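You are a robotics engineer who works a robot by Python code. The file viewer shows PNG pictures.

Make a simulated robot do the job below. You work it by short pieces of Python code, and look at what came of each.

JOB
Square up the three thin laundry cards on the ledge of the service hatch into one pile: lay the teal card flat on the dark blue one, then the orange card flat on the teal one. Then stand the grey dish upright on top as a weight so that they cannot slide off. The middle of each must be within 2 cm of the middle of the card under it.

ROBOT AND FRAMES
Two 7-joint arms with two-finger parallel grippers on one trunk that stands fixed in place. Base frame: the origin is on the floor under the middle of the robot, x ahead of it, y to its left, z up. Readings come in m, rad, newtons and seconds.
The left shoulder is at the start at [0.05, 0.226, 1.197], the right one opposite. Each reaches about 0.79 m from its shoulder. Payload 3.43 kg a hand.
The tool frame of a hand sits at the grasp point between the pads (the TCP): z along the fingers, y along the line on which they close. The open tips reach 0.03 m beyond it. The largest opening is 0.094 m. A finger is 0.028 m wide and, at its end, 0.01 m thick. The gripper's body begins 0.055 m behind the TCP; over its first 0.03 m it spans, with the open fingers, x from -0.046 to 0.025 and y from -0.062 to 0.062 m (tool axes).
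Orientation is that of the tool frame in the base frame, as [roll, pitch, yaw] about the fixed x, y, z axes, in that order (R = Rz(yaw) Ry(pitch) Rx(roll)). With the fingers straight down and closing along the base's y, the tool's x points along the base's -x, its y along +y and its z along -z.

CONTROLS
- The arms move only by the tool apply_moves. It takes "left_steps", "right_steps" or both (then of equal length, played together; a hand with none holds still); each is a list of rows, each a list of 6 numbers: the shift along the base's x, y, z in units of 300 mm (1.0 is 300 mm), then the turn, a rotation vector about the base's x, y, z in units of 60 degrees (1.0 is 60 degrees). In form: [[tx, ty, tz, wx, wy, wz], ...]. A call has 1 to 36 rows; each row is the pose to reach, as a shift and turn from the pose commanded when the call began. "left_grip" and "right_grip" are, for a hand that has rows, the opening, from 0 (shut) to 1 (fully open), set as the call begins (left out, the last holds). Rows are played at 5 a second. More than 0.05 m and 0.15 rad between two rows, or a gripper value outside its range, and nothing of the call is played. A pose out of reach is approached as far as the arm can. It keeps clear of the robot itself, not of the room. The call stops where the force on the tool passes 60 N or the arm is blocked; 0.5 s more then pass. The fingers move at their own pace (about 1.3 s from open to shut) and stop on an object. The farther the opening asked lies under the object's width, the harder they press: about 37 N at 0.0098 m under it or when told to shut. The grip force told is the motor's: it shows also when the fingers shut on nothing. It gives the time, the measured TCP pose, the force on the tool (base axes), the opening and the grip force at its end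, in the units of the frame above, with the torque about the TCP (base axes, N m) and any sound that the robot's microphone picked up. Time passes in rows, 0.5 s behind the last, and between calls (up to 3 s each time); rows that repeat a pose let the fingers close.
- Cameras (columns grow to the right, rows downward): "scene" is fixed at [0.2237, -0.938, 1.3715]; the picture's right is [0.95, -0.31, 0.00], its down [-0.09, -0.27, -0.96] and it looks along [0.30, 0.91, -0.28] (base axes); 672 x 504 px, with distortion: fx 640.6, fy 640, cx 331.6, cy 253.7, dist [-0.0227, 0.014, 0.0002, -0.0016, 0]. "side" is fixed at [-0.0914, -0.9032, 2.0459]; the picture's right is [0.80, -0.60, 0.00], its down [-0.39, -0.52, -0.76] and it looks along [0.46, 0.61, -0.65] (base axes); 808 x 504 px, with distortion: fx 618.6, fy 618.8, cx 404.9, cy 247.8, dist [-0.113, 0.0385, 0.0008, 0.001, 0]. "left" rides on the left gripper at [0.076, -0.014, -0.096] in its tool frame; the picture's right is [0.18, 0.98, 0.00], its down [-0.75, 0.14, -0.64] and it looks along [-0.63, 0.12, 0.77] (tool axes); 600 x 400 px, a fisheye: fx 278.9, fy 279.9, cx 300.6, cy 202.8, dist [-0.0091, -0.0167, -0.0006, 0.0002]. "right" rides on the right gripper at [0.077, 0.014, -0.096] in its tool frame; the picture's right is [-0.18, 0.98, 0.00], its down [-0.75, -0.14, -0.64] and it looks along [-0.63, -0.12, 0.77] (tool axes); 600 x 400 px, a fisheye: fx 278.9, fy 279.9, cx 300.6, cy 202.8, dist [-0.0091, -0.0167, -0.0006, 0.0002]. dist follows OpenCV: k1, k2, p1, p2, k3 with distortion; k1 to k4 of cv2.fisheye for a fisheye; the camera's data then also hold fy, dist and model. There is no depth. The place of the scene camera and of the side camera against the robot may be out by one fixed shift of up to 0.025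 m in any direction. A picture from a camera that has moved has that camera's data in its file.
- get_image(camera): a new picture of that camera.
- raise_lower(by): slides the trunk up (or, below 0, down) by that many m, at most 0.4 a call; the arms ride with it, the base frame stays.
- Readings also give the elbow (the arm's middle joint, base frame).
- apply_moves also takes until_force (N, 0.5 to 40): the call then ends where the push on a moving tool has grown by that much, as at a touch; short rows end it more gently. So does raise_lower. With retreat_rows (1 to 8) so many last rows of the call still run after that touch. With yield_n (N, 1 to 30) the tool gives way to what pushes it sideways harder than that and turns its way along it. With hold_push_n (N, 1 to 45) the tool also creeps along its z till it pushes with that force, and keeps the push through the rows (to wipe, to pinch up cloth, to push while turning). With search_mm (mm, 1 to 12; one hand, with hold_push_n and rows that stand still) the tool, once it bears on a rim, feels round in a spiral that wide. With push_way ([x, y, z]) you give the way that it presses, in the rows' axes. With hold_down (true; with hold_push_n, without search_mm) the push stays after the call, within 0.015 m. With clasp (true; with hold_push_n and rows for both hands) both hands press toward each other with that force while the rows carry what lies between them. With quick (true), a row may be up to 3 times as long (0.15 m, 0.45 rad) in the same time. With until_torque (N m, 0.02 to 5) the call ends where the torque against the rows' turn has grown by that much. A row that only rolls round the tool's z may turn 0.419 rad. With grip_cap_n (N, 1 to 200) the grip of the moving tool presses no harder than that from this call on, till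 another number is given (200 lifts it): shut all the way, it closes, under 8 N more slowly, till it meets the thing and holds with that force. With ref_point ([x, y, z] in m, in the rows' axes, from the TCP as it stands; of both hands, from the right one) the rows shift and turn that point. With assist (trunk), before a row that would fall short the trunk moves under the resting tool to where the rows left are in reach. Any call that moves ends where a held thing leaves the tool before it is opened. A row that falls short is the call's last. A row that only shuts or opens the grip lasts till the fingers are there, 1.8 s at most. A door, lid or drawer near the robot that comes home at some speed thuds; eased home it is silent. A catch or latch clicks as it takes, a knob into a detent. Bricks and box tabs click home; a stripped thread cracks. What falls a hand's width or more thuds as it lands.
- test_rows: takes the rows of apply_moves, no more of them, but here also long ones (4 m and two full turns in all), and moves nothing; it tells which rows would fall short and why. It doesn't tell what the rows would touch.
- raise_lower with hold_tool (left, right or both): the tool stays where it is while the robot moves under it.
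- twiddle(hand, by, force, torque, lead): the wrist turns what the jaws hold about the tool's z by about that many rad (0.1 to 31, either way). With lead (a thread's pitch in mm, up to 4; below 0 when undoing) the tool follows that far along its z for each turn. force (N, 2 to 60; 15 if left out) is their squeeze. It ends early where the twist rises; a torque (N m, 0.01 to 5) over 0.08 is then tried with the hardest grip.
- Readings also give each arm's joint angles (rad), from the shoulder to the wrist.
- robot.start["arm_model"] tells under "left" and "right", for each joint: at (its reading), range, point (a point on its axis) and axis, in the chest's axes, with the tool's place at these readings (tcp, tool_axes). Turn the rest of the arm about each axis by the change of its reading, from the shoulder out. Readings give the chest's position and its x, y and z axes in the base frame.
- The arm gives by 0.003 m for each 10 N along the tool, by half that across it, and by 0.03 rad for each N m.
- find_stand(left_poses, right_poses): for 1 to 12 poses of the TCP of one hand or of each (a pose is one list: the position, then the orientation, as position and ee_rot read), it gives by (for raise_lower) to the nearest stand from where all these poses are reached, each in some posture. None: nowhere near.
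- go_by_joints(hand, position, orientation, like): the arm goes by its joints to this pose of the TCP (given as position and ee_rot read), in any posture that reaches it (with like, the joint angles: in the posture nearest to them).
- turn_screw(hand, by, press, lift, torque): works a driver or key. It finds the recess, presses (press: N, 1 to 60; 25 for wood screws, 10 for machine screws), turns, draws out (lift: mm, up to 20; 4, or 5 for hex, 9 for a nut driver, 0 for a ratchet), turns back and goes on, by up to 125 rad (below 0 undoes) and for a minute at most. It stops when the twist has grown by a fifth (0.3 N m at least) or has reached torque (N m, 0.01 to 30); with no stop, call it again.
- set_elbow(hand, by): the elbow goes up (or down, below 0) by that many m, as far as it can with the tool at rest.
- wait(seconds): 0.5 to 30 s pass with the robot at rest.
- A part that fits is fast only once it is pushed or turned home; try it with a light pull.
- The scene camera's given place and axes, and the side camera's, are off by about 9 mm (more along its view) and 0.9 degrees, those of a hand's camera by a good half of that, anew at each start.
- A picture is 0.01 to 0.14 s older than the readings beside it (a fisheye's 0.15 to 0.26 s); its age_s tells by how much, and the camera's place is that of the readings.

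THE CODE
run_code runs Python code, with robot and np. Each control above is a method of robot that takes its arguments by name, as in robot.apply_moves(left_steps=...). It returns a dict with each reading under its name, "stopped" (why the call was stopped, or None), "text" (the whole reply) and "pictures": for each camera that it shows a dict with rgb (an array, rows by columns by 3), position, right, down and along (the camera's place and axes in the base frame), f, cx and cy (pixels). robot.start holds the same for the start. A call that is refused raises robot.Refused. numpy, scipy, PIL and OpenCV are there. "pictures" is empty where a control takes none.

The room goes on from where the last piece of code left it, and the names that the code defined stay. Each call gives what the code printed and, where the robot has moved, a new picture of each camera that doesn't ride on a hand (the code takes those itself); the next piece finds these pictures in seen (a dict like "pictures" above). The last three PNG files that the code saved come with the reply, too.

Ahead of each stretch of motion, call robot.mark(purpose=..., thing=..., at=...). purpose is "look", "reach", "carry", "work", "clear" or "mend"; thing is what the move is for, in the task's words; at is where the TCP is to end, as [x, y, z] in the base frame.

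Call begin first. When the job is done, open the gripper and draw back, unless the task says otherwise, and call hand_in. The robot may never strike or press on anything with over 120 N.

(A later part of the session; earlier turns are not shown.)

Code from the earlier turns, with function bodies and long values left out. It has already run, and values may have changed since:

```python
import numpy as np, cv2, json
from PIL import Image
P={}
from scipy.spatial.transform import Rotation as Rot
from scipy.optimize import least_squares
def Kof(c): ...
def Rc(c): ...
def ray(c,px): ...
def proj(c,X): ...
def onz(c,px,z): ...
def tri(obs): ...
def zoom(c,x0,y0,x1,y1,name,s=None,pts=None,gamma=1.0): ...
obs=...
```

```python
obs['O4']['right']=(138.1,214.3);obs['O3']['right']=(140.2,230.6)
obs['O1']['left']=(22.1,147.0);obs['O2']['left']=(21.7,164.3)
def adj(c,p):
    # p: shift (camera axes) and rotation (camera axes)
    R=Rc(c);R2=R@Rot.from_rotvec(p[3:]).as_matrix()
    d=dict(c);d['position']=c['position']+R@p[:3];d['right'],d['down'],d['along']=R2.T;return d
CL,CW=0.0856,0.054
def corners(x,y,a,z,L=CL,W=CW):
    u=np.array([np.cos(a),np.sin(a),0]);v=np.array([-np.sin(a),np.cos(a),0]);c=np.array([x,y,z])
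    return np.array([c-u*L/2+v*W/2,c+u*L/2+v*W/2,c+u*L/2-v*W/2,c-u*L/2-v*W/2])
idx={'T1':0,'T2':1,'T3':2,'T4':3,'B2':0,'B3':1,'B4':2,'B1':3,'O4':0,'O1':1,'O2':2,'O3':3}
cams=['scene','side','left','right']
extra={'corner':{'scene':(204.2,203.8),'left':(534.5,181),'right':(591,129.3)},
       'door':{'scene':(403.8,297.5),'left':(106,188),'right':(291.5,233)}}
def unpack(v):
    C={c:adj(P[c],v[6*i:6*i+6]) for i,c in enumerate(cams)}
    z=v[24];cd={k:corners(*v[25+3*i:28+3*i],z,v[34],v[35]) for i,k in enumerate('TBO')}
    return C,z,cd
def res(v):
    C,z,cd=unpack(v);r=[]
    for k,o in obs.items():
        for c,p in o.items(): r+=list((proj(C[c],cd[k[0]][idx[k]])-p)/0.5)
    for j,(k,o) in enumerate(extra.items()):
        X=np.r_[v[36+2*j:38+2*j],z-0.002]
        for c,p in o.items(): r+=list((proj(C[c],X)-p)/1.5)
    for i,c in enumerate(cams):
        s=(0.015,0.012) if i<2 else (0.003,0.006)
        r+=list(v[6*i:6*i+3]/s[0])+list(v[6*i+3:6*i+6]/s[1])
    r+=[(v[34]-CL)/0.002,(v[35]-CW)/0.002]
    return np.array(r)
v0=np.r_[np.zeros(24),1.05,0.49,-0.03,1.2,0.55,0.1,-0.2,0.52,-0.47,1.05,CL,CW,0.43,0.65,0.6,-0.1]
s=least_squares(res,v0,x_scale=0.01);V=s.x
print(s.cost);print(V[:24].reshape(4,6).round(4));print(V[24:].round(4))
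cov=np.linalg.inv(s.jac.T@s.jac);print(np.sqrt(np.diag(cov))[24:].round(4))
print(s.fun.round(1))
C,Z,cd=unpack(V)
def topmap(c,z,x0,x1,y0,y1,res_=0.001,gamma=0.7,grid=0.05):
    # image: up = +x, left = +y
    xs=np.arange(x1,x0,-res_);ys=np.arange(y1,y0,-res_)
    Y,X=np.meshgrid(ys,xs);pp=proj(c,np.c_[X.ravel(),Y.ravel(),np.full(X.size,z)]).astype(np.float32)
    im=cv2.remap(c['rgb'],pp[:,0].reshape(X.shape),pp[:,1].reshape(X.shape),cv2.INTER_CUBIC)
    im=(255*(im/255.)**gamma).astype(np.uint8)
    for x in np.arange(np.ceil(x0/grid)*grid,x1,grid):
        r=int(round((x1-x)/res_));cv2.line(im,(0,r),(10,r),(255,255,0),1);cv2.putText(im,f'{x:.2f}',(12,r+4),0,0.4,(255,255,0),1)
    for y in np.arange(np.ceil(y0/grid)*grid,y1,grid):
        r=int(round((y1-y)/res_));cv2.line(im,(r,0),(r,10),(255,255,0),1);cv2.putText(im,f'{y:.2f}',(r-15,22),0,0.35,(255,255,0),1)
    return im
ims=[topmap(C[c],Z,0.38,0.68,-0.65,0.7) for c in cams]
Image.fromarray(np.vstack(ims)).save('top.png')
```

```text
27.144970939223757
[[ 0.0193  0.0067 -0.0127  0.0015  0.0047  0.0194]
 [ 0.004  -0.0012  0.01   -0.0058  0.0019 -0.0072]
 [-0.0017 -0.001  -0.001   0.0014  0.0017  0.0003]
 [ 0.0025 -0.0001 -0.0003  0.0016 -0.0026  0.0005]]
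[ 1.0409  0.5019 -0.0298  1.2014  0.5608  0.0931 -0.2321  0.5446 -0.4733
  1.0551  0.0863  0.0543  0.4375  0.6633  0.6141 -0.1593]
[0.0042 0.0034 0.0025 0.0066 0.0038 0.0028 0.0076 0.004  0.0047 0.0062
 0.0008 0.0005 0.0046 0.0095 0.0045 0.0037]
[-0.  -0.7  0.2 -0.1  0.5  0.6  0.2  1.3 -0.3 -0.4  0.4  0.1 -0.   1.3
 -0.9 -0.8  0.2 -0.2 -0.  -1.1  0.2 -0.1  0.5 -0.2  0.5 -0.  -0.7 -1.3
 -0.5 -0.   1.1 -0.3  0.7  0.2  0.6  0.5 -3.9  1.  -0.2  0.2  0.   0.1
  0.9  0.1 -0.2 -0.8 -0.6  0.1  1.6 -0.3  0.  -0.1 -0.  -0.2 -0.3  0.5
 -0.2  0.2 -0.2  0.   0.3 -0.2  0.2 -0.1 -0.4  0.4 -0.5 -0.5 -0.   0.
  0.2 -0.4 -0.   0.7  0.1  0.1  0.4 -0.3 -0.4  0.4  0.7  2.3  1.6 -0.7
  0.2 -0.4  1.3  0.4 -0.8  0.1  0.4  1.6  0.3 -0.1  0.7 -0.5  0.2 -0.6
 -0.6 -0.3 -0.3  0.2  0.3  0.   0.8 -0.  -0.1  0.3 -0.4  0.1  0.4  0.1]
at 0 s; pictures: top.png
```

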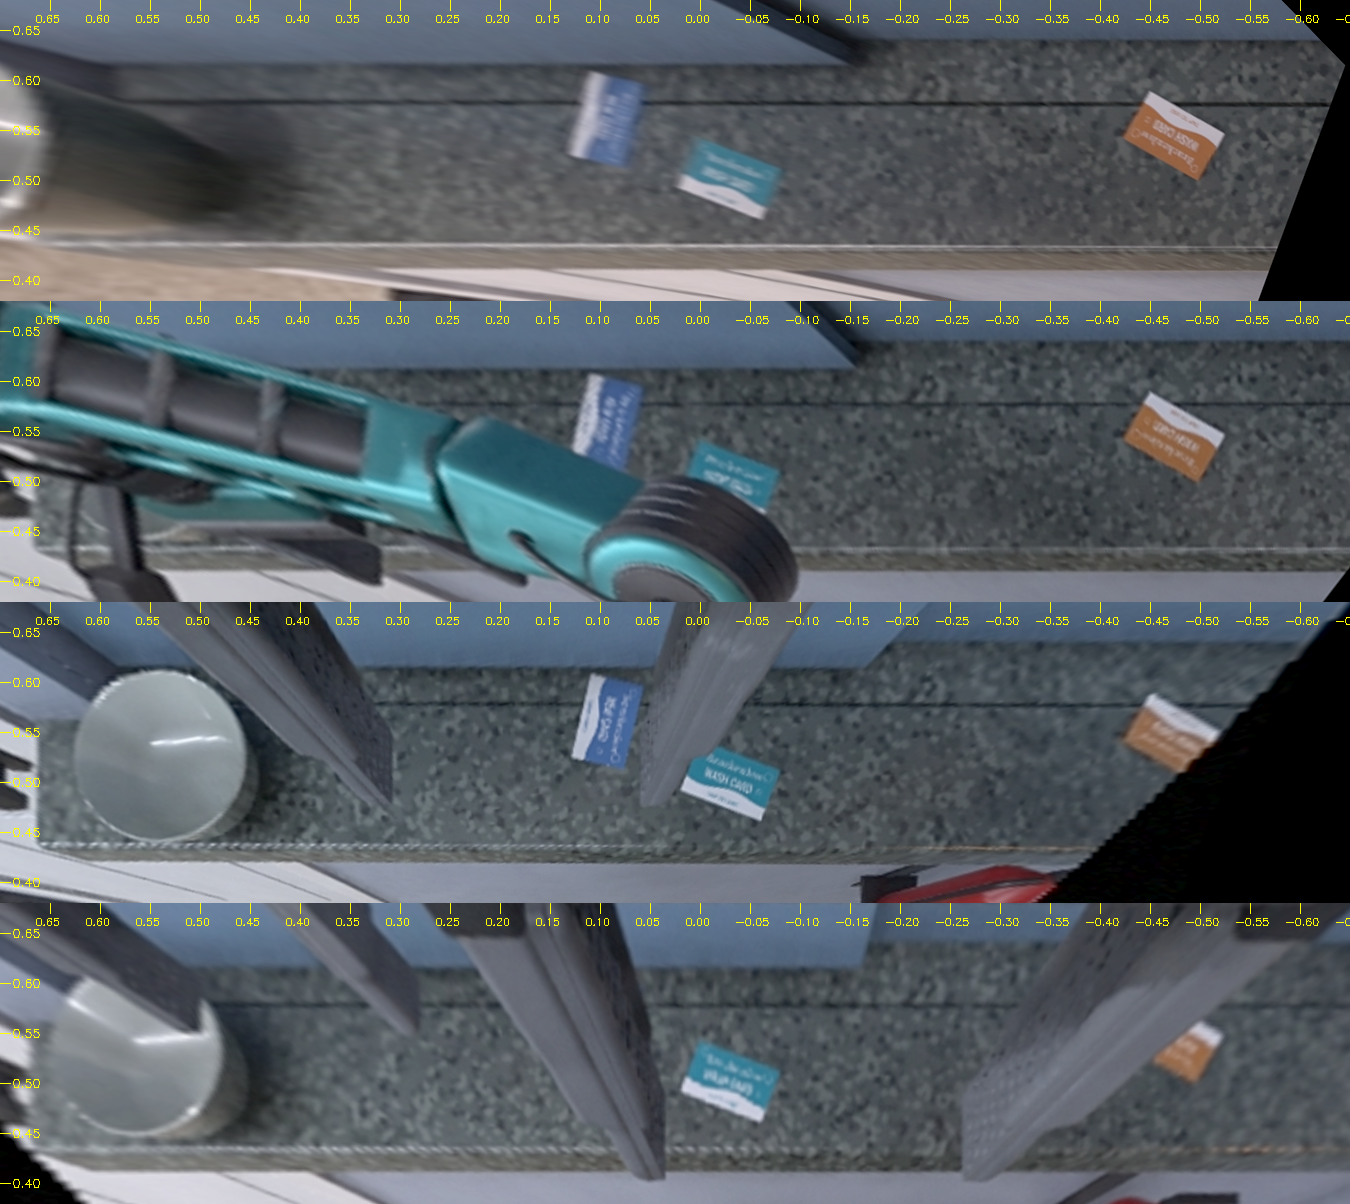

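```python
def zp(x0,y0,s,L): return np.array([(x0+X/s-0.5,y0+Y/s-0.5) for X,Y in L])
rim={'left':zp(425,145,8,[(560,196),(640,213),(700,275),(717,350),(700,440),(660,520),(600,597),(520,662),(420,721),(310,743),(220,725),(160,680),(133,590),(155,490),(210,390),(290,305),(370,245),(470,208)]),
'scene':zp(195,175,12,[(133,256),(200,213),(350,178),(500,166),(660,162),(810,173),(890,197),(911,220),(850,268),(750,297),(600,315),(450,321),(290,312),(190,292)]),
'right':zp(500,105,9,[(660,266),(715,285),(747,350),(745,440),(715,540),(665,640),(413,680),(425,570),(470,450),(535,348),(600,287)])}
def rr(v):
    return np.concatenate([np.linalg.norm(onz(C[c],p,v[2])[:,:2]-v[:2],axis=1)-v[3] if c!='scene' else
      np.array([np.min(np.linalg.norm(proj(C[c],np.c_[v[0]+v[3]*np.cos(th),v[1]+v[3]*np.sin(th),np.full(len(th),v[2])])-q,axis=1)) for q in p])*0.002 for c,p in rim.items()])
th=np.linspace(0,2*np.pi,3000)
s2=least_squares(rr,[0.5,0.49,1.085,0.073],x_scale=0.01,diff_step=1e-4);print(s2.x.round(4),np.abs(s2.fun).max())
D0=s2.x
# silhouette profile in the scene picture
pts=zp(195,175,12,[(133,256),(175,360),(215,415),(290,465),(400,505),(440,523),(550,532),(680,515),(740,465),(830,400),(870,330),(911,220)])
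c=C['scene'];n=np.r_[D0[:2]-c['position'][:2],0];n/=np.linalg.norm(n)
for p in pts:
    d=ray(c,p);t=((np.r_[D0[:3]]-c['position'])@n)/(d@n);X=c['position']+t*d
    print(round(np.linalg.norm(X[:2]-D0[:2]),4),round(X[2]-Z,4))
# ledge thickness
for p in zp(220,240,4,[(670,1055),(400,640),(150,245)]):
    d=ray(c,p);t=(0.433-c['position'][0])/d[0];print('ledge underside',(c['position']+t*d).round(4))
# wall foot
print(onz(C['right'],(380,68),0),onz(C['right'],(250,97),0),onz(C['left'],(250,54),0))
zoom(P['scene'],110,0,260,150,'z1.png',s=6,gamma=0.5)
zoom(P['side'],180,60,380,260,'z2.png',s=5,gamma=0.6)
```

```text
[0.4929 0.4859 1.0916 0.0745] 0.004035169581489209
0.0727 0.05
0.0663 0.0295
0.0595 0.0184
0.046 0.0079
0.0257 -0.001
0.0183 -0.005
0.0026 -0.0078
0.0277 -0.0058
0.0397 0.0035
0.0576 0.0155
0.066 0.0289
0.0748 0.0501
ledge underside [ 0.433  -0.5136  0.9951]
ledge underside [ 0.433  -0.315   0.9948]
ledge underside [0.433  0.0256 0.9993]
[0.56320178 0.29621384 0.        ] [ 0.60676684 -0.41695223  0.        ] [ 0.55790713 -0.05476766  0.        ]
at 0 s; pictures: z1.png, z2.png
```

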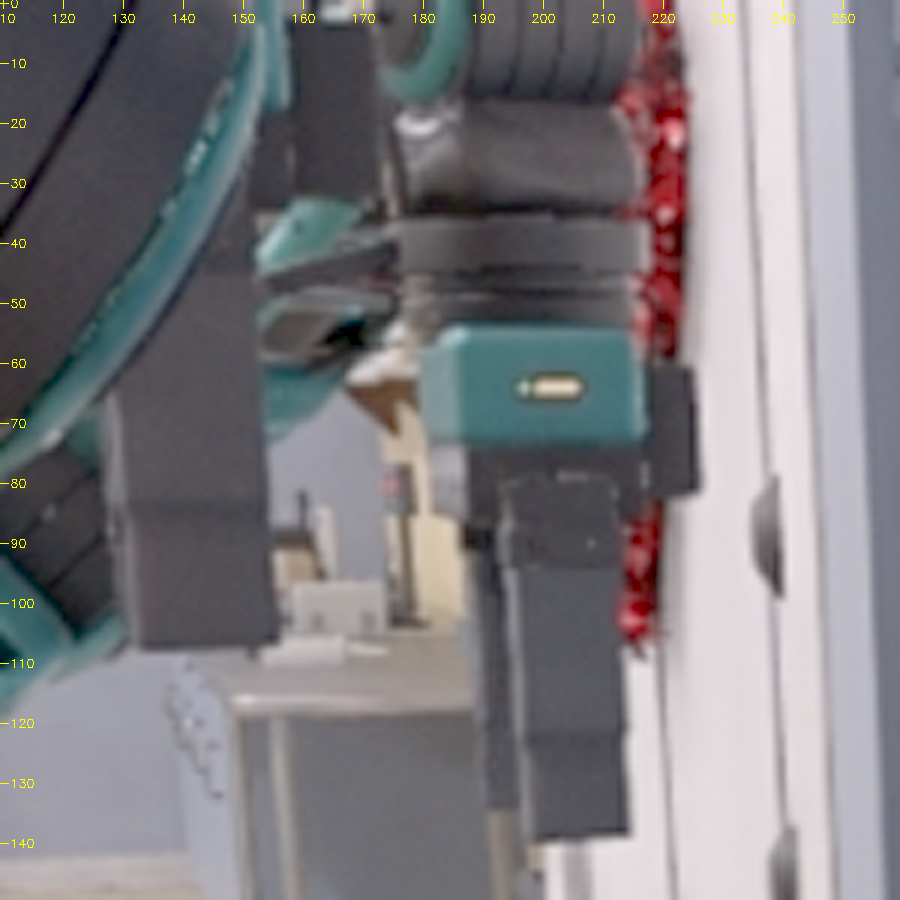

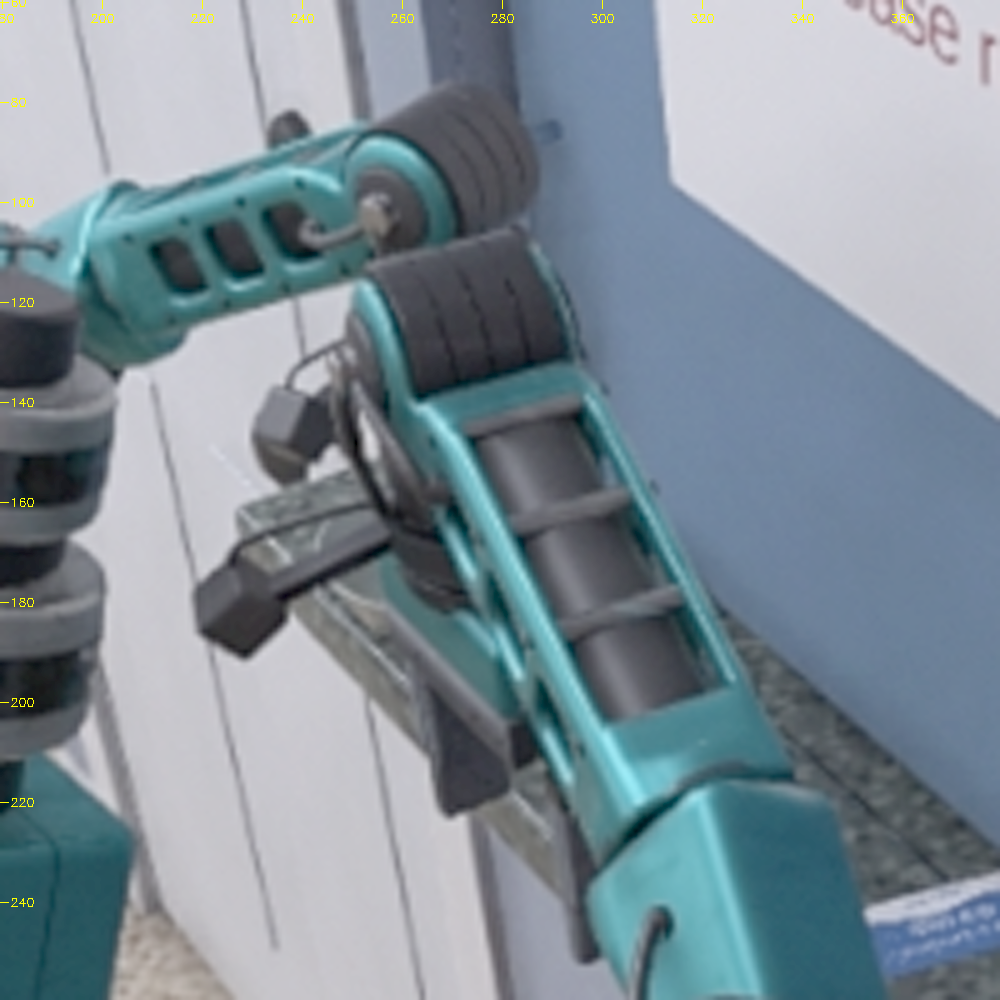

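```python
S=robot.start
def Rt(r,h): return Rot.from_euler('xyz',r[h+'_ee_rot']).as_matrix()
def tw(r,h,p): return np.array(r[h+'_position'])+np.array(p)@Rt(r,h).T
pts=[]
for h in ['left','right']:
    sg=-1 if h=='left' else 1
    L=[[0.077,sg*0.014,-0.096],[0.09,sg*0.016,-0.112],[0,0,-0.19]]+[[a*0.014,b*w,0.03] for a in(-1,1) for b in (-1,1) for w in (0.047,0.057)]
    pts+=list(tw(S,h,L))
pts=np.array(pts)
zoom(P['side'],200,60,320,260,'z1.png',s=5,gamma=0.6,pts=proj(C['side'],pts))
zoom(P['scene'],110,0,260,150,'z2.png',s=6,gamma=0.5,pts=proj(C['scene'],pts))
zoom(P['right'],170,100,600,330,'z3.png',s=3,gamma=0.6,pts=proj(C['right'],pts))
def FK(h,q,chest=np.array([0,0,1.1967])):
    m=S['arm_model'][h];R=np.eye(3);t=np.zeros(3);ps=[];ax=[]
    for i in range(7):
        p=np.array(m['point'][i]);a=np.array(m['axis'][i]);a=a/np.linalg.norm(a)
        ps.append(R@p+t+chest);ax.append(R@a)
        Ri=Rot.from_rotvec(a*(q[i]-m['at'][i])).as_matrix()
        t=t+R@(p-Ri@p);R=R@Ri
    return R@np.array(m['tcp'])+t+chest,R@np.array(m['tool_axes']).T,np.array(ps),np.array(ax)
def Rdown(deg):
    a=np.radians(deg);x=np.array([np.cos(a),np.sin(a),0]);z=np.array([0,0,-1.]);return np.c_[x,np.cross(z,x),z]
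def IK(h,p,R,q0,chest=np.array([0,0,1.1967])):
    rg=np.array(S['arm_model'][h]['range']);q0=np.clip(q0,rg[:,0]+1e-3,rg[:,1]-1e-3)
    def f(q):
        pp,RR,_,_=FK(h,q,chest);return np.r_[(pp-p)*100,Rot.from_matrix(RR@R.T).as_rotvec()*30,(q-q0)*0.1]
    s=least_squares(f,q0,bounds=(rg[:,0],rg[:,1]));return s.x,np.linalg.norm(s.fun[:6])
for h,seq in [('left',[((0.54,0.098),167),((0.502,-0.03),249),((0.53,0.08),167)]),('right',[((0.54,0.098),167),((0.502,-0.03),69),((0.53,0.08),167),((0.5446,-0.473),60.5),((0.53,0.08),167)])]:
    q=np.array(S[h+'_joint angles'])
    for xy,a in seq:
        q,e=IK(h,np.r_[xy,1.072],Rdown(a),q);print(h,xy,a,q.round(2),round(e,3),FK(h,q)[2][3].round(3))
```

```text
left (0.54, 0.098) 167 [ 1.77  0.35 -1.68  1.24 -1.38  1.59 -2.49] 0.001 [0.337 0.311 1.252]
left (0.502, -0.03) 249 [ 1.83  0.04 -1.76  1.15 -1.26  1.52 -0.86] 0.001 [0.345 0.219 1.271]
left (0.53, 0.08) 167 [ 1.79  0.32 -1.71  1.27 -1.35  1.57 -2.44] 0.001 [0.338 0.304 1.258]
right (0.54, 0.098) 167 [ 1.79 -0.36 -1.88  0.47 -1.13  1.58 -2.11] 0.004 [ 0.322 -0.1    1.25 ]
right (0.502, -0.03) 69 [ 2.16  0.07 -2.29  1.32 -0.77  1.2  -0.34] 0.002 [ 0.31  -0.233  1.355]
right (0.53, 0.08) 167 [ 1.91 -0.26 -2.09  0.73 -0.9   1.45 -2.06] 0.002 [ 0.326 -0.132  1.284]
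right (0.5446, -0.473) 60.5 [ 2.1   0.75 -2.54  0.89 -0.9   1.4  -1.17] 0.001 [ 0.256 -0.425  1.299]
right (0.53, 0.08) 167 [ 1.92 -0.26 -2.12  0.73 -0.86  1.44 -2.07] 0.001 [ 0.325 -0.13   1.287]
at 0 s; pictures: z1.png, z2.png, z3.png
```

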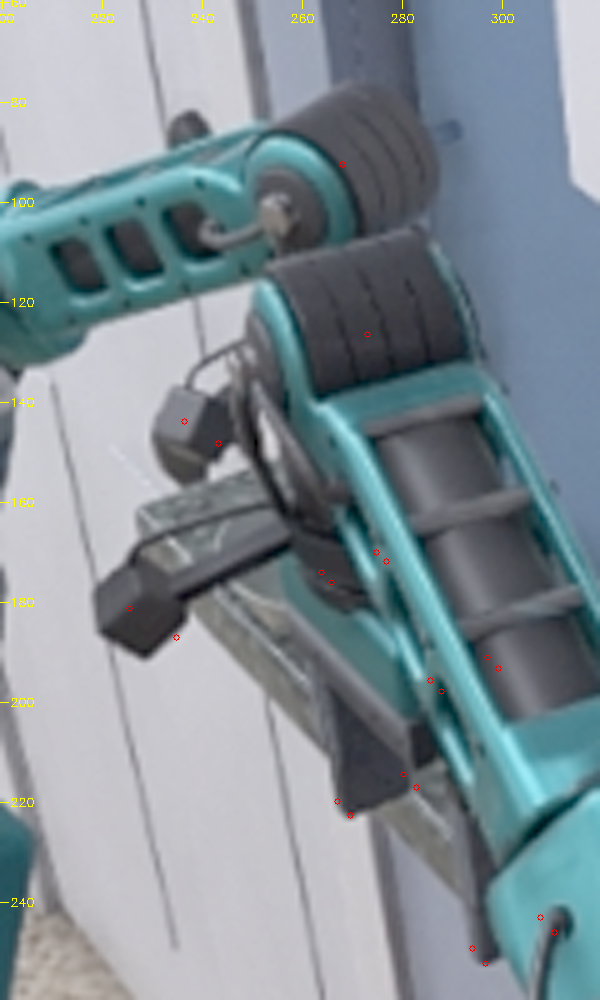

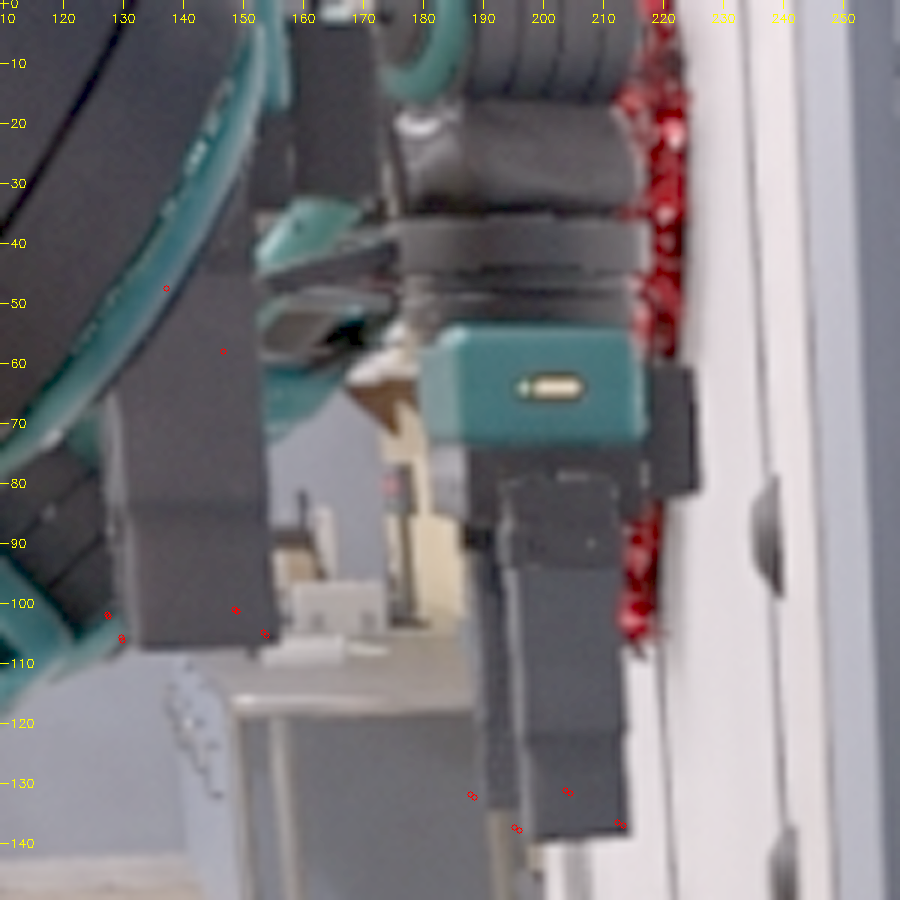

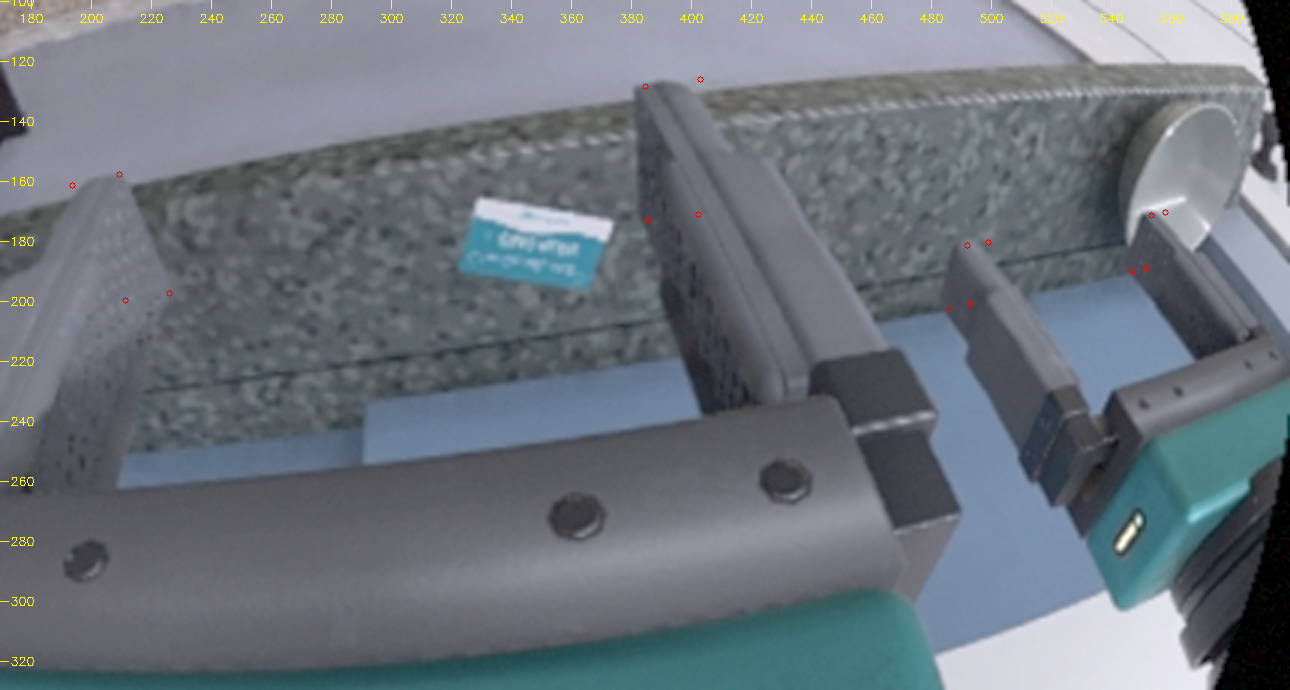

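```python
last=robot.start
def pose(h,r=None):
    r=r or last; return np.array(r[h+'_position'],float),Rt(r,h)
def ease(n):
    t=np.arange(1,n+1)/n; return 0.5-0.5*np.cos(np.pi*t)
def rows_to(h,p,R=None,via=None,n=None,vmax=0.04,wmax=0.13,rot_span=(0,1)):
    p0,R0=pose(h);w=np.zeros(3) if R is None else Rot.from_matrix(R@R0.T).as_rotvec()
    ctrl=np.array([p0]+list(via or [])+[p],float)
    from math import comb
    k=len(ctrl)-1
    def mk(n):
        s=ease(n);B=np.array([[comb(k,i)*u**i*(1-u)**(k-i) for i in range(k+1)] for u in s])
        sr=np.clip((s-rot_span[0])/(rot_span[1]-rot_span[0]),0,1)
        return B@ctrl-p0,sr[:,None]*w
    m=n or 2
    while True:
        d,ww=mk(m)
        if np.linalg.norm(np.diff(np.vstack([np.zeros(3),d]),axis=0),axis=1).max()<=vmax and np.linalg.norm(np.diff(np.vstack([np.zeros(3),ww]),axis=0),axis=1).max()<=wmax: break
        m+=1
    return np.c_[d/0.3,ww/np.radians(60)].tolist()
def show(h,r=None):
    r=r or last;p,R=pose(h,r)
    print(h,'t',r['time'],'stop',r['stopped'],'p',p,'toolx',round(np.degrees(np.arctan2(R[1,0],R[0,0]))%360,2),'tilt(xz,yz)',R[2,:2].round(4),'F',r[h+'_contact_force'],'M',r[h+'_moment'],'w',r[h+'_gripper_width'],'gf',r[h+'_grip_force'])
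def act(h,rows,grip=None,**kw):
    global last
    a={h+'_steps':rows}
    if grip is not None:a[h+'_grip']=grip
    last=robot.apply_moves(**a,**kw);show(h);return last
HE={'left':V[12:18].copy(),'right':V[18:24].copy(),'scene':V[0:6].copy(),'side':V[6:12].copy()}
shots={}
def snap(h,name):
    r=robot.get_image(camera=h);shots[name]=r['pictures'][h];return adj(shots[name],HE[h])
Bc=V[28:30].copy();Ba=V[30];ub=np.array([np.cos(Ba),np.sin(Ba)])
tgt=np.r_[Bc-0.023*ub,1.102]
rows=rows_to('left',tgt,Rdown(np.degrees(Ba)+180),via=[np.r_[tgt[:2]-[0.02,0],1.22]])
print(len(rows),robot.test_rows(left_steps=rows)['text'])
robot.mark(purpose='reach',thing='dark blue card',at=[float(tgt[0]),float(tgt[1]),1.072])
r=act('left',rows,grip=0.74)
print(r['text'])
c=snap('left','L1')
zoom(c,100,40,500,320,'z1.png',s=3,gamma=0.7,pts=proj(c,np.vstack([cd['B'],cd['T']])))
```

```text
11 every row is in reach
left t 2.7 stop None p [0.5398 0.0974 1.1009] toolx 166.79 tilt(xz,yz) [ 0.002  -0.0036] F [0.1, -0.6, 0.5] M [0.01, -0.01, 0.0] w 0.0698 gf 0.0
time: 2.7
left_position: [0.5398, 0.0974, 1.1009]
left_ee_rot: [-3.138, -0.002, 2.911]
left_contact_force: [0.1, -0.6, 0.5]
left_moment: [0.01, -0.01, 0.0]
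left_gripper_width: 0.0698
left_grip_force: 0.0
left_joint angles: [1.88, 0.333, -1.777, 1.21, -1.262, 1.58, -2.524]
left_elbow: [0.3305, 0.3047, 1.28]
right_position: [0.2738, -0.0763, 1.3577]
right_ee_rot: [3.139, 0.0, 3.139]
right_contact_force: [-0.1, -1.1, 0.1]
right_moment: [0.0, -0.01, 0.0]
right_gripper_width: 0.0941
right_grip_force: 0.2
right_joint angles: [2.454, 0.442, -1.412, 1.618, -0.675, 1.972, -1.696]
right_elbow: [0.2266, -0.336, 1.4182]
left joints allow a turn about the tool's z of: [0.524, -5.76]
trunk travel left (down, up): [-0.225, 0.042]
chest position: [-0.0007, 0.0002, 1.1966]
chest axes: [[1.0, 0.0, 0.0], [0.0, 1.0, 0.0], [0.0, 0.0, 1.0]]
at 3 s; pictures: scene, side, z1.png
```

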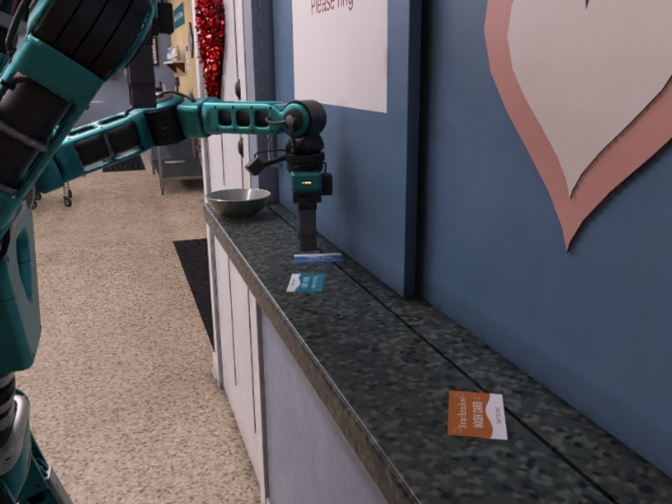

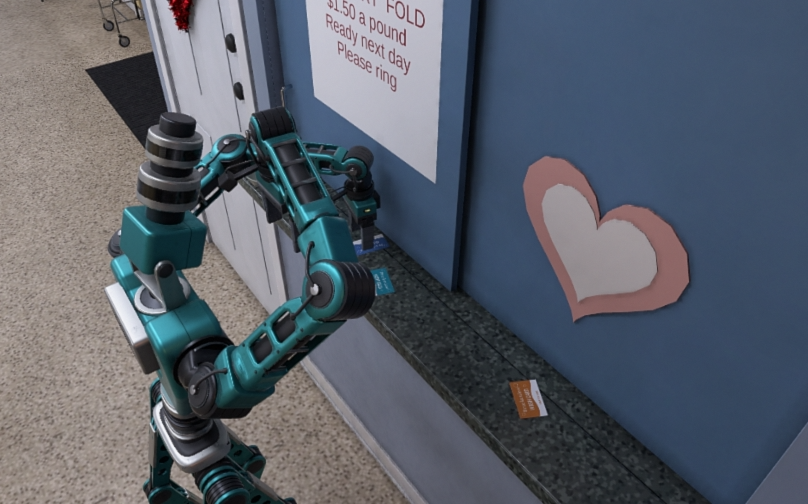

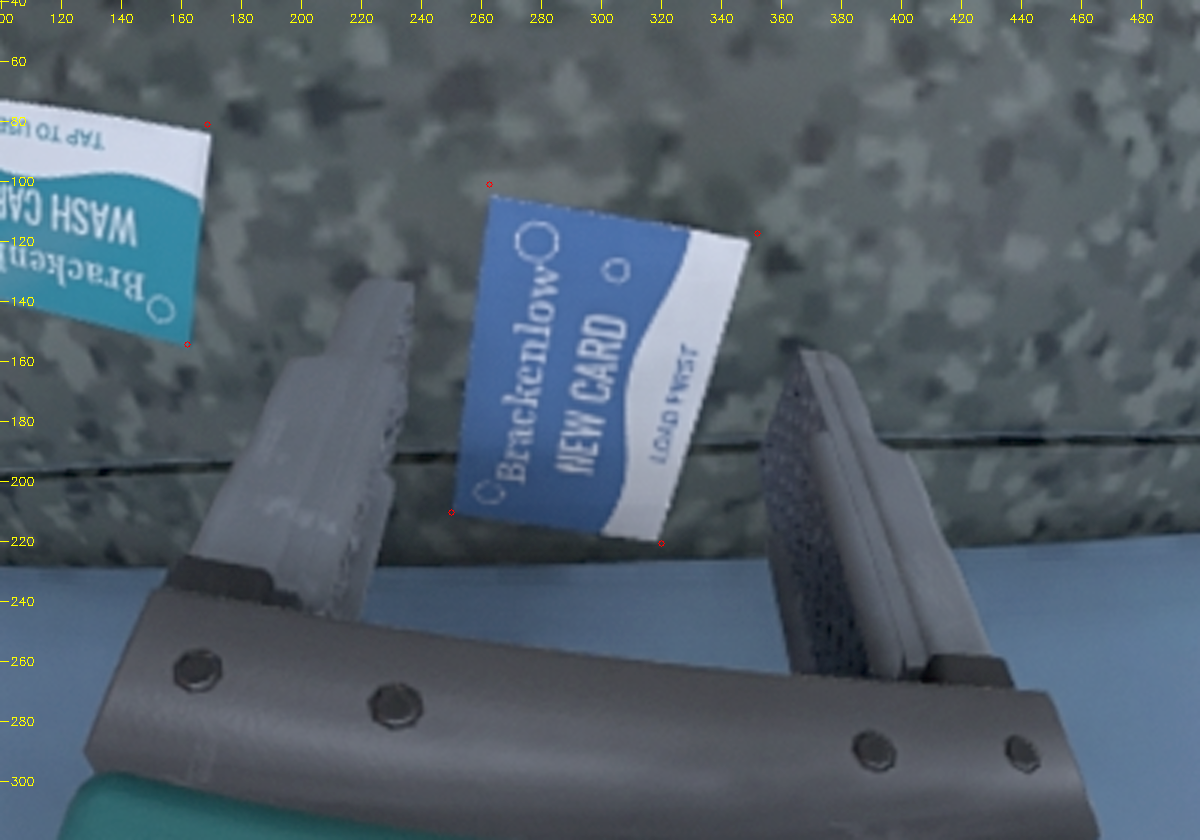

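```python
def snapn(h,name,n=4):
    rs=[robot.get_image(camera=h)['pictures'][h] for i in range(n)]
    d=dict(rs[-1]);d['rgb']=np.mean([x['rgb'].astype(float) for x in rs],axis=0).round().astype(np.uint8)
    shots[name]=d;return adj(d,HE[h])
c=snapn('left','L1')
def tips(h,r=None):
    r=r or last;w=r[h+'_gripper_width']/2
    return tw(r,h,[[a*0.014,b*w,0.03] for a in(-1,1) for b in (-1,1)])
zoom(c,200,90,400,235,'z1.png',s=6,gamma=0.7,pts=proj(c,tips('left')))
zoom(c,40,55,190,170,'z2.png',s=7,gamma=0.7)
sc=snapn('scene','S1')
zoom(sc,275,215,355,275,'z3.png',s=14,gamma=0.6,pts=proj(sc,tips('left')))
```

```text
at 3 s; pictures: z1.png, z2.png, z3.png
```

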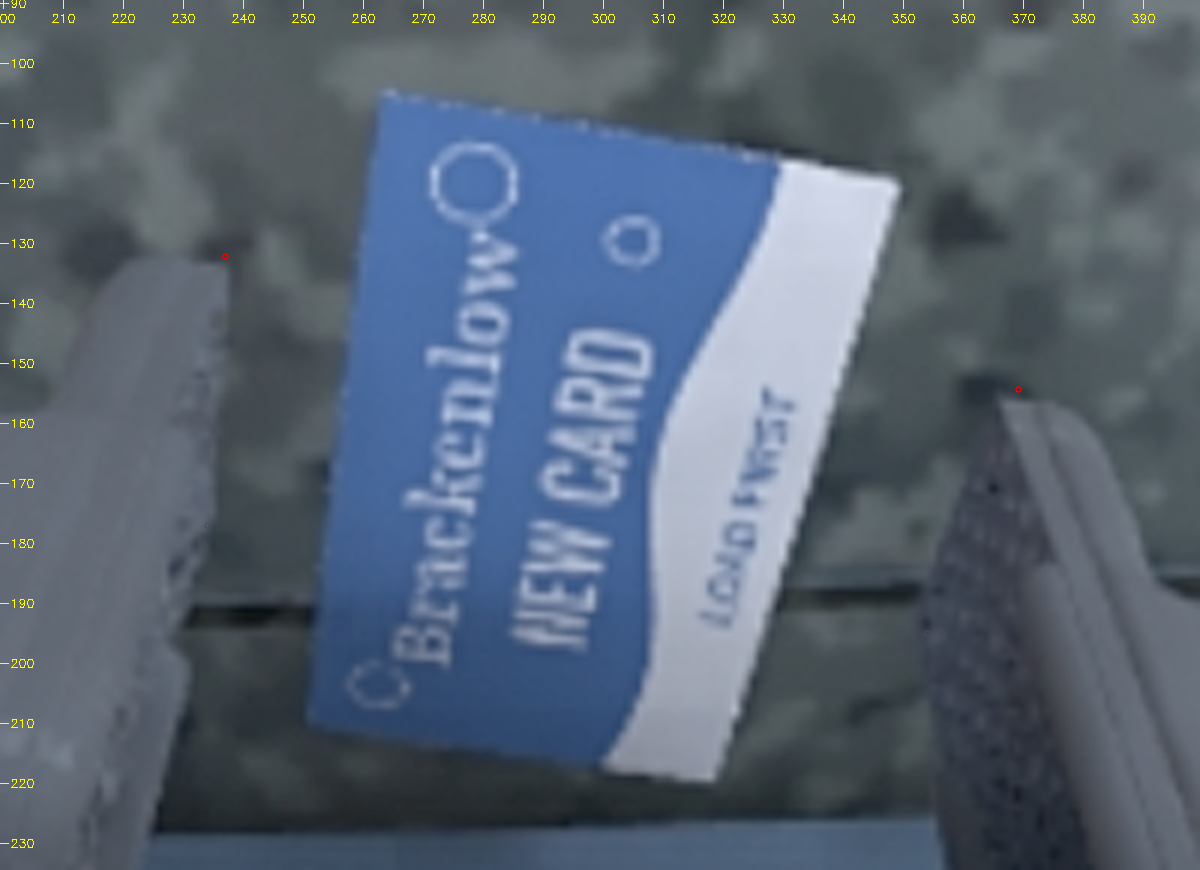

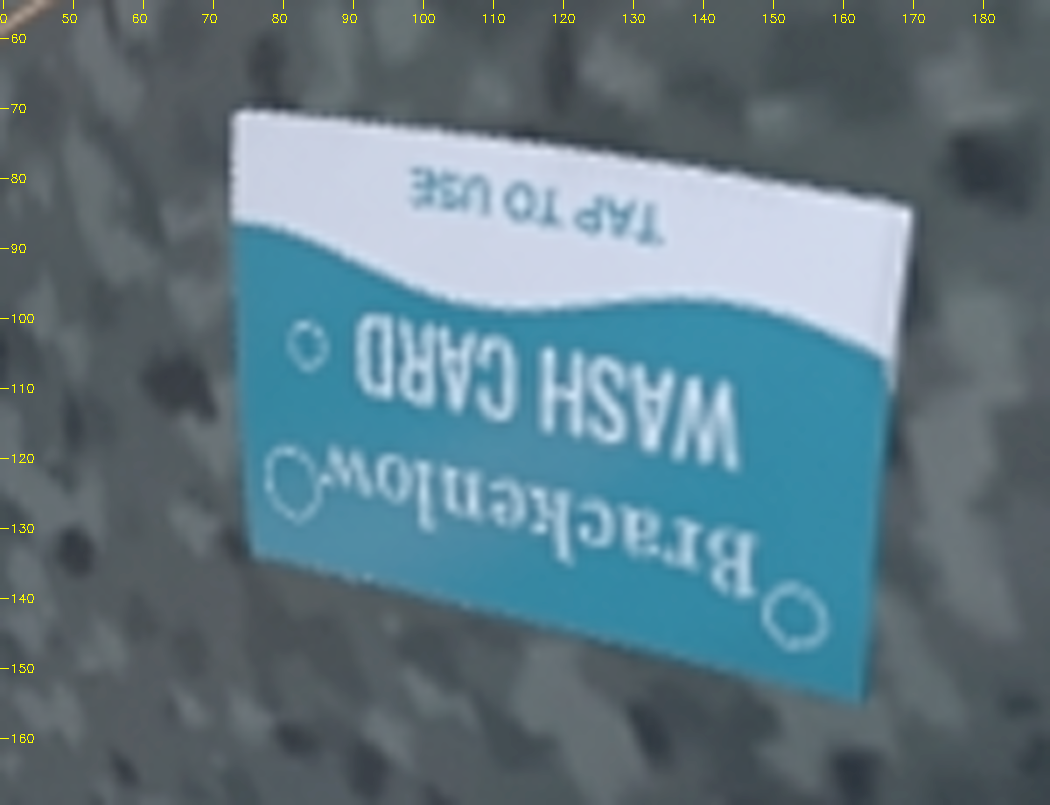

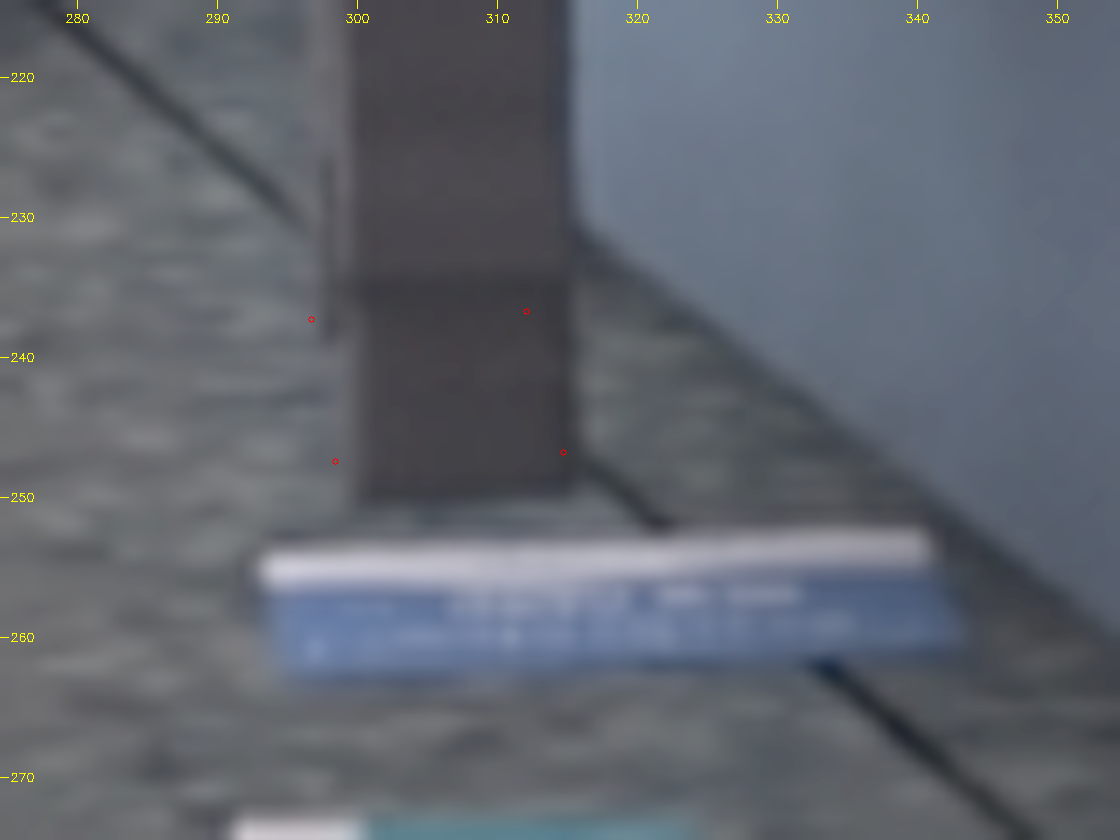

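```python
for c_ in cams: shots[c_+'0']=P[c_]
OB=[] # (cam, shot, card, corner index, px, sigma)
for k,o in obs.items():
    for c_,p in o.items():
        if (k,c_)!=('B2','scene'): OB.append((c_,c_+'0',k[0],idx[k],np.array(p),0.5))
for k,p in {'B1':(263.2,104.7),'B2':(349.8,119.7),'B3':(318.8,219.8),'B4':(250.3,209.8),'T1':(72.6,70.1),'T2':(169.7,84.2),'T3':(162.9,155.1),'T4':(75.5,133.8)}.items():
    OB.append(('left','L1',k[0],idx[k],np.array(p),0.6))
KN=[] # known points
t=tips('left')
print(proj(c,t))
KN+=[('left','L1',t[2],np.array([237.3,133.7]),1.5),('left','L1',t[3],np.array([366.2,155.7]),1.5)]
w=0.0698/2+0.007
KN+=[('scene','scene0',tw(last,'left',[0.014,-w,0.03]),np.array([299.8,250.4]),1.),('scene','scene0',tw(last,'left',[-0.014,-w,0.03]),np.array([315.5,249.6]),1.)]
KN+=[('scene','scene0',tw(S,'left',[0.014,-0.054,0.03]),np.array([197,139.6]),1.),('scene','scene0',tw(S,'left',[-0.014,-0.054,0.03]),np.array([214.3,138.7]),1.)]
KN+=[('scene','scene0',tw(S,'right',[0.014,-0.054,0.03]),np.array([131,108]),1.),('scene','scene0',tw(S,'right',[-0.014,-0.054,0.03]),np.array([155.5,107]),1.)]
cards={'T':V[25:28].copy(),'B':V[28:31].copy(),'O':V[31:34].copy()}
ZK=None
def BA(verbose=True):
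    global Z,C
    ks=list(cards)
    def un(v):
        he={c:v[6*i:6*i+6] for i,c in enumerate(cams)}
        return he,v[24],{k:v[31+3*i:34+3*i] for i,k in enumerate(ks)}
    def f(v):
        he,z,cs=un(v);r=[];cache={}
        def cam(c,s):
            if s not in cache: cache[s]=adj(shots[s],he[c])
            return cache[s]
        co={k:corners(*cs[k],z,v[25],v[26]) for k in ks}
        for c,s,k,i,p,sg in OB: r+=list((proj(cam(c,s),co[k][i])-p)/sg)
        for c,s,X,p,sg in KN: r+=list((proj(cam(c,s),X)-p)/sg)
        for j,(k,o) in enumerate(extra.items()):
            X=np.r_[v[27+2*j:29+2*j],z-0.002]
            for c,p in o.items(): r+=list((proj(cam(c,c+'0'),X)-p)/1.5)
        for i,c in enumerate(cams):
            s=(0.015,0.012) if i<2 else (0.003,0.006)
            r+=list(he[c][:3]/s[0])+list(he[c][3:]/s[1])
        r+=[(v[25]-CL)/0.001,(v[26]-CW)/0.001]
        if ZK is not None: r+=[(z-ZK)/0.0005]
        return np.array(r)
    v0=np.r_[np.concatenate([HE[c] for c in cams]),Z,CL,CW,0.4375,0.663,0.614,-0.159,np.concatenate([cards[k] for k in ks])]
    s=least_squares(f,v0,x_scale=0.01);he,Z,cs=un(s.x)
    for c in cams: HE[c]=he[c].copy()
    for k in ks: cards[k]=cs[k].copy()
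    C={c:adj(P[c],HE[c]) for c in cams}
    print('cost',round(s.cost,1),'max',np.abs(s.fun).max().round(1),'Z',round(Z,4),s.x[25:31].round(4));print({c:HE[c].round(4).tolist() for c in cams})
    print({k:[round(v[0],4),round(v[1],4),round(np.degrees(v[2]),2)] for k,v in cards.items()})
BA()
c=adj(shots['L1'],HE['left'])
print('door',onz(c,np.array([(240,228),(350,225.6),(490,217.5),(110,229)]),Z-0.0008))
```

```text
[[234.03893875 177.03272904]
 [354.04830242 195.09405319]
 [237.03559909 132.20739957]
 [369.31459954 154.43450697]]
cost 36.3 max 3.7 Z 1.0425 [ 0.0862  0.0543  0.4363  0.6698  0.6139 -0.1603]
{'scene': [0.0199, 0.0063, -0.0167, 0.0027, 0.0037, 0.0189], 'side': [0.0068, -0.0001, 0.0041, -0.0043, 0.0, -0.0068], 'left': [-0.0013, -0.0008, -0.0075, -0.0021, 0.0048, 0.0009], 'right': [0.0021, 0.0004, -0.0027, 0.001, -0.0035, 0.0002]}
{'T': [np.float64(0.5012), np.float64(-0.0304), np.float64(68.84)], 'B': [np.float64(0.5606), np.float64(0.0936), np.float64(-13.29)], 'O': [np.float64(0.5442), np.float64(-0.4755), np.float64(60.52)]}
door [[ 0.61613592  0.04501208  1.04173679]
 [ 0.61712385  0.13588163  1.04173679]
 [ 0.61721409  0.27698542  1.04173679]
 [ 0.61705388 -0.09625877  1.04173679]]
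at 3 s; pictures: none, as the robot has not moved
```

```python
def rows_touch(h,xy,R,z_slow,z_end,step=0.0008):
    p0,R0=pose(h);w=Rot.from_matrix(R@R0.T).as_rotvec()
    d=np.r_[xy,z_slow]-p0;n=max(1,int(np.ceil(np.linalg.norm(d)/0.0048)))
    rows=[np.r_[d*(i+1)/n/0.3,w*(i+1)/n/np.radians(60)] for i in range(n)]
    z=z_slow
    while z>z_end+1e-6 and len(rows)<36:
        z=max(z_end,z-step);rows.append(np.r_[(np.r_[xy,z]-p0)/0.3,w/np.radians(60)])
    return np.array(rows).tolist()
Bc=cards['B'][:2].copy();Ba=cards['B'][2];ub=np.array([np.cos(Ba),np.sin(Ba)])
xy=Bc-0.022*ub
r=act('left',rows_touch('left',xy,Rdown(np.degrees(Ba)+180),1.0765,1.066),until_force=2.0)
print(r['text'])
c=snapn('left','L2')
zoom(c,200,90,400,260,'z1.png',s=5,gamma=0.7,pts=proj(c,np.vstack([tips('left'),corners(*cards['B'],Z)])))
```

```text
left t 5.7 stop stopped in row 12 (left hand): the force on the tool changed by as much as was asked; the commanded pose now lies on the row's line, as far along as the tool got p [0.5376 0.099  1.0753] toolx 166.56 tilt(xz,yz) [0.001  0.0006] F [-0.3, -0.2, 0.1] M [-0.02, 0.03, -0.03] w 0.0698 gf 0.0
time: 5.7
left_position: [0.5376, 0.099, 1.0753]
left_ee_rot: [3.141, -0.001, 2.907]
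left_contact_force: [-0.3, -0.2, 0.1]
left_moment: [-0.02, 0.03, -0.03]
left_gripper_width: 0.0698
left_grip_force: 0.0
left_joint angles: [1.84, 0.347, -1.792, 1.25, -1.293, 1.534, -2.506]
left_elbow: [0.3314, 0.3114, 1.2726]
right_position: [0.2737, -0.0763, 1.3577]
right_ee_rot: [3.139, 0.0, 3.139]
right_contact_force: [0.5, -1.2, -0.3]
right_moment: [0.0, -0.01, -0.01]
right_gripper_width: 0.0941
right_grip_force: 0.0
right_joint angles: [2.454, 0.442, -1.412, 1.618, -0.675, 1.972, -1.696]
right_elbow: [0.2266, -0.336, 1.4182]
left joints allow a turn about the tool's z of: [0.524, -5.76]
trunk travel left (down, up): [-0.225, 0.042]
chest position: [-0.0008, 0.0002, 1.1966]
chest axes: [[1.0, 0.0, 0.0001], [0.0, 1.0, 0.0], [-0.0001, 0.0, 1.0]]
stopped in row 12 (left hand): the force on the tool changed by as much as was asked; the commanded pose now lies on the row's line, as far along as the tool got
at 6 s; pictures: scene, side, z1.png
```

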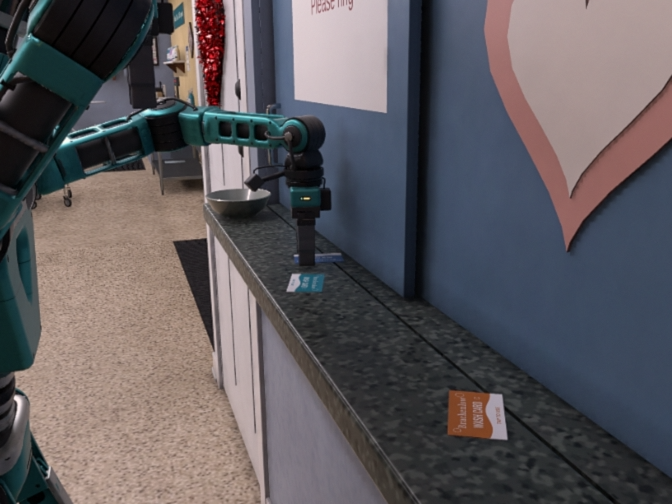

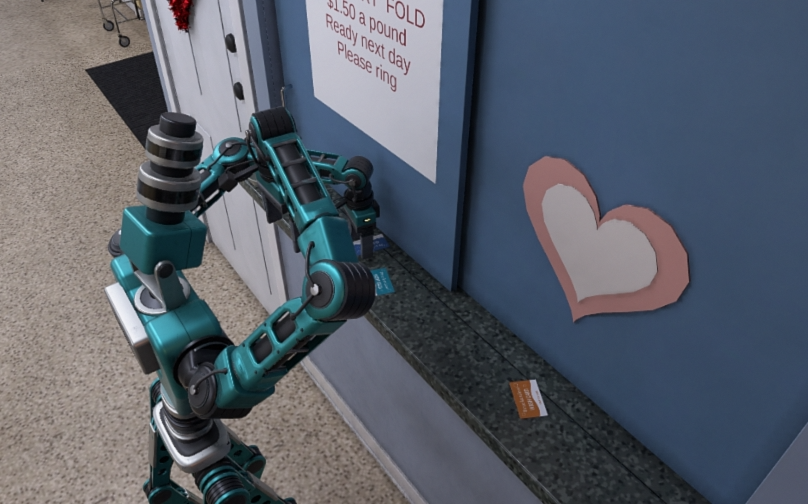

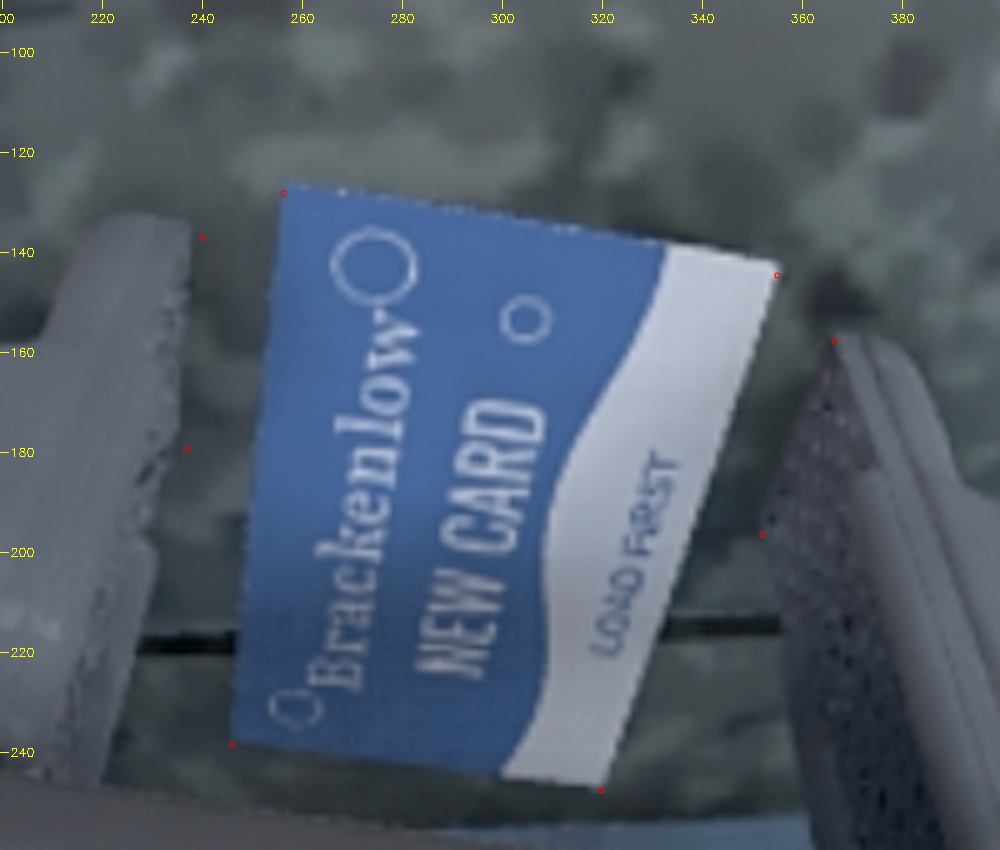

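```python
def rel(dx=0,dy=0,dz=0,w=(0,0,0)): return [dx/0.3,dy/0.3,dz/0.3]+list(np.array(w)/np.radians(60))
r=act('left',[rel(dz=-0.0012)]*3)
print(r['text'])
```

```text
left t 6.3 stop None p [0.5376 0.099  1.0753] toolx 166.56 tilt(xz,yz) [0.     0.0006] F [0.3, 0.2, 1.8] M [-0.07, 0.01, 0.0] w 0.0697 gf 0.0
time: 6.3
left_position: [0.5376, 0.099, 1.0753]
left_ee_rot: [3.141, 0.0, 2.907]
left_contact_force: [0.3, 0.2, 1.8]
left_mean force: [0.4, 0.63, 2.23]
left_moment: [-0.07, 0.01, 0.0]
left_gripper_width: 0.0697
left_grip_force: 0.0
left_joint angles: [1.84, 0.347, -1.791, 1.251, -1.293, 1.532, -2.506]
left_elbow: [0.3314, 0.3114, 1.2726]
right_position: [0.2736, -0.0763, 1.3578]
right_ee_rot: [3.139, 0.0, 3.139]
right_contact_force: [0.3, 0.7, 0.5]
right_mean force: [0.28, 0.64, -0.21]
right_moment: [-0.01, 0.01, -0.03]
right_gripper_width: 0.0941
right_grip_force: 0.0
right_joint angles: [2.454, 0.442, -1.412, 1.618, -0.675, 1.972, -1.696]
right_elbow: [0.2266, -0.336, 1.4182]
left joints allow a turn about the tool's z of: [0.524, -5.76]
trunk travel left (down, up): [-0.225, 0.042]
chest position: [-0.0008, 0.0002, 1.1966]
chest axes: [[1.0, 0.0, 0.0001], [0.0, 1.0, 0.0], [-0.0001, 0.0, 1.0]]
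at 6 s; pictures: scene, side
```

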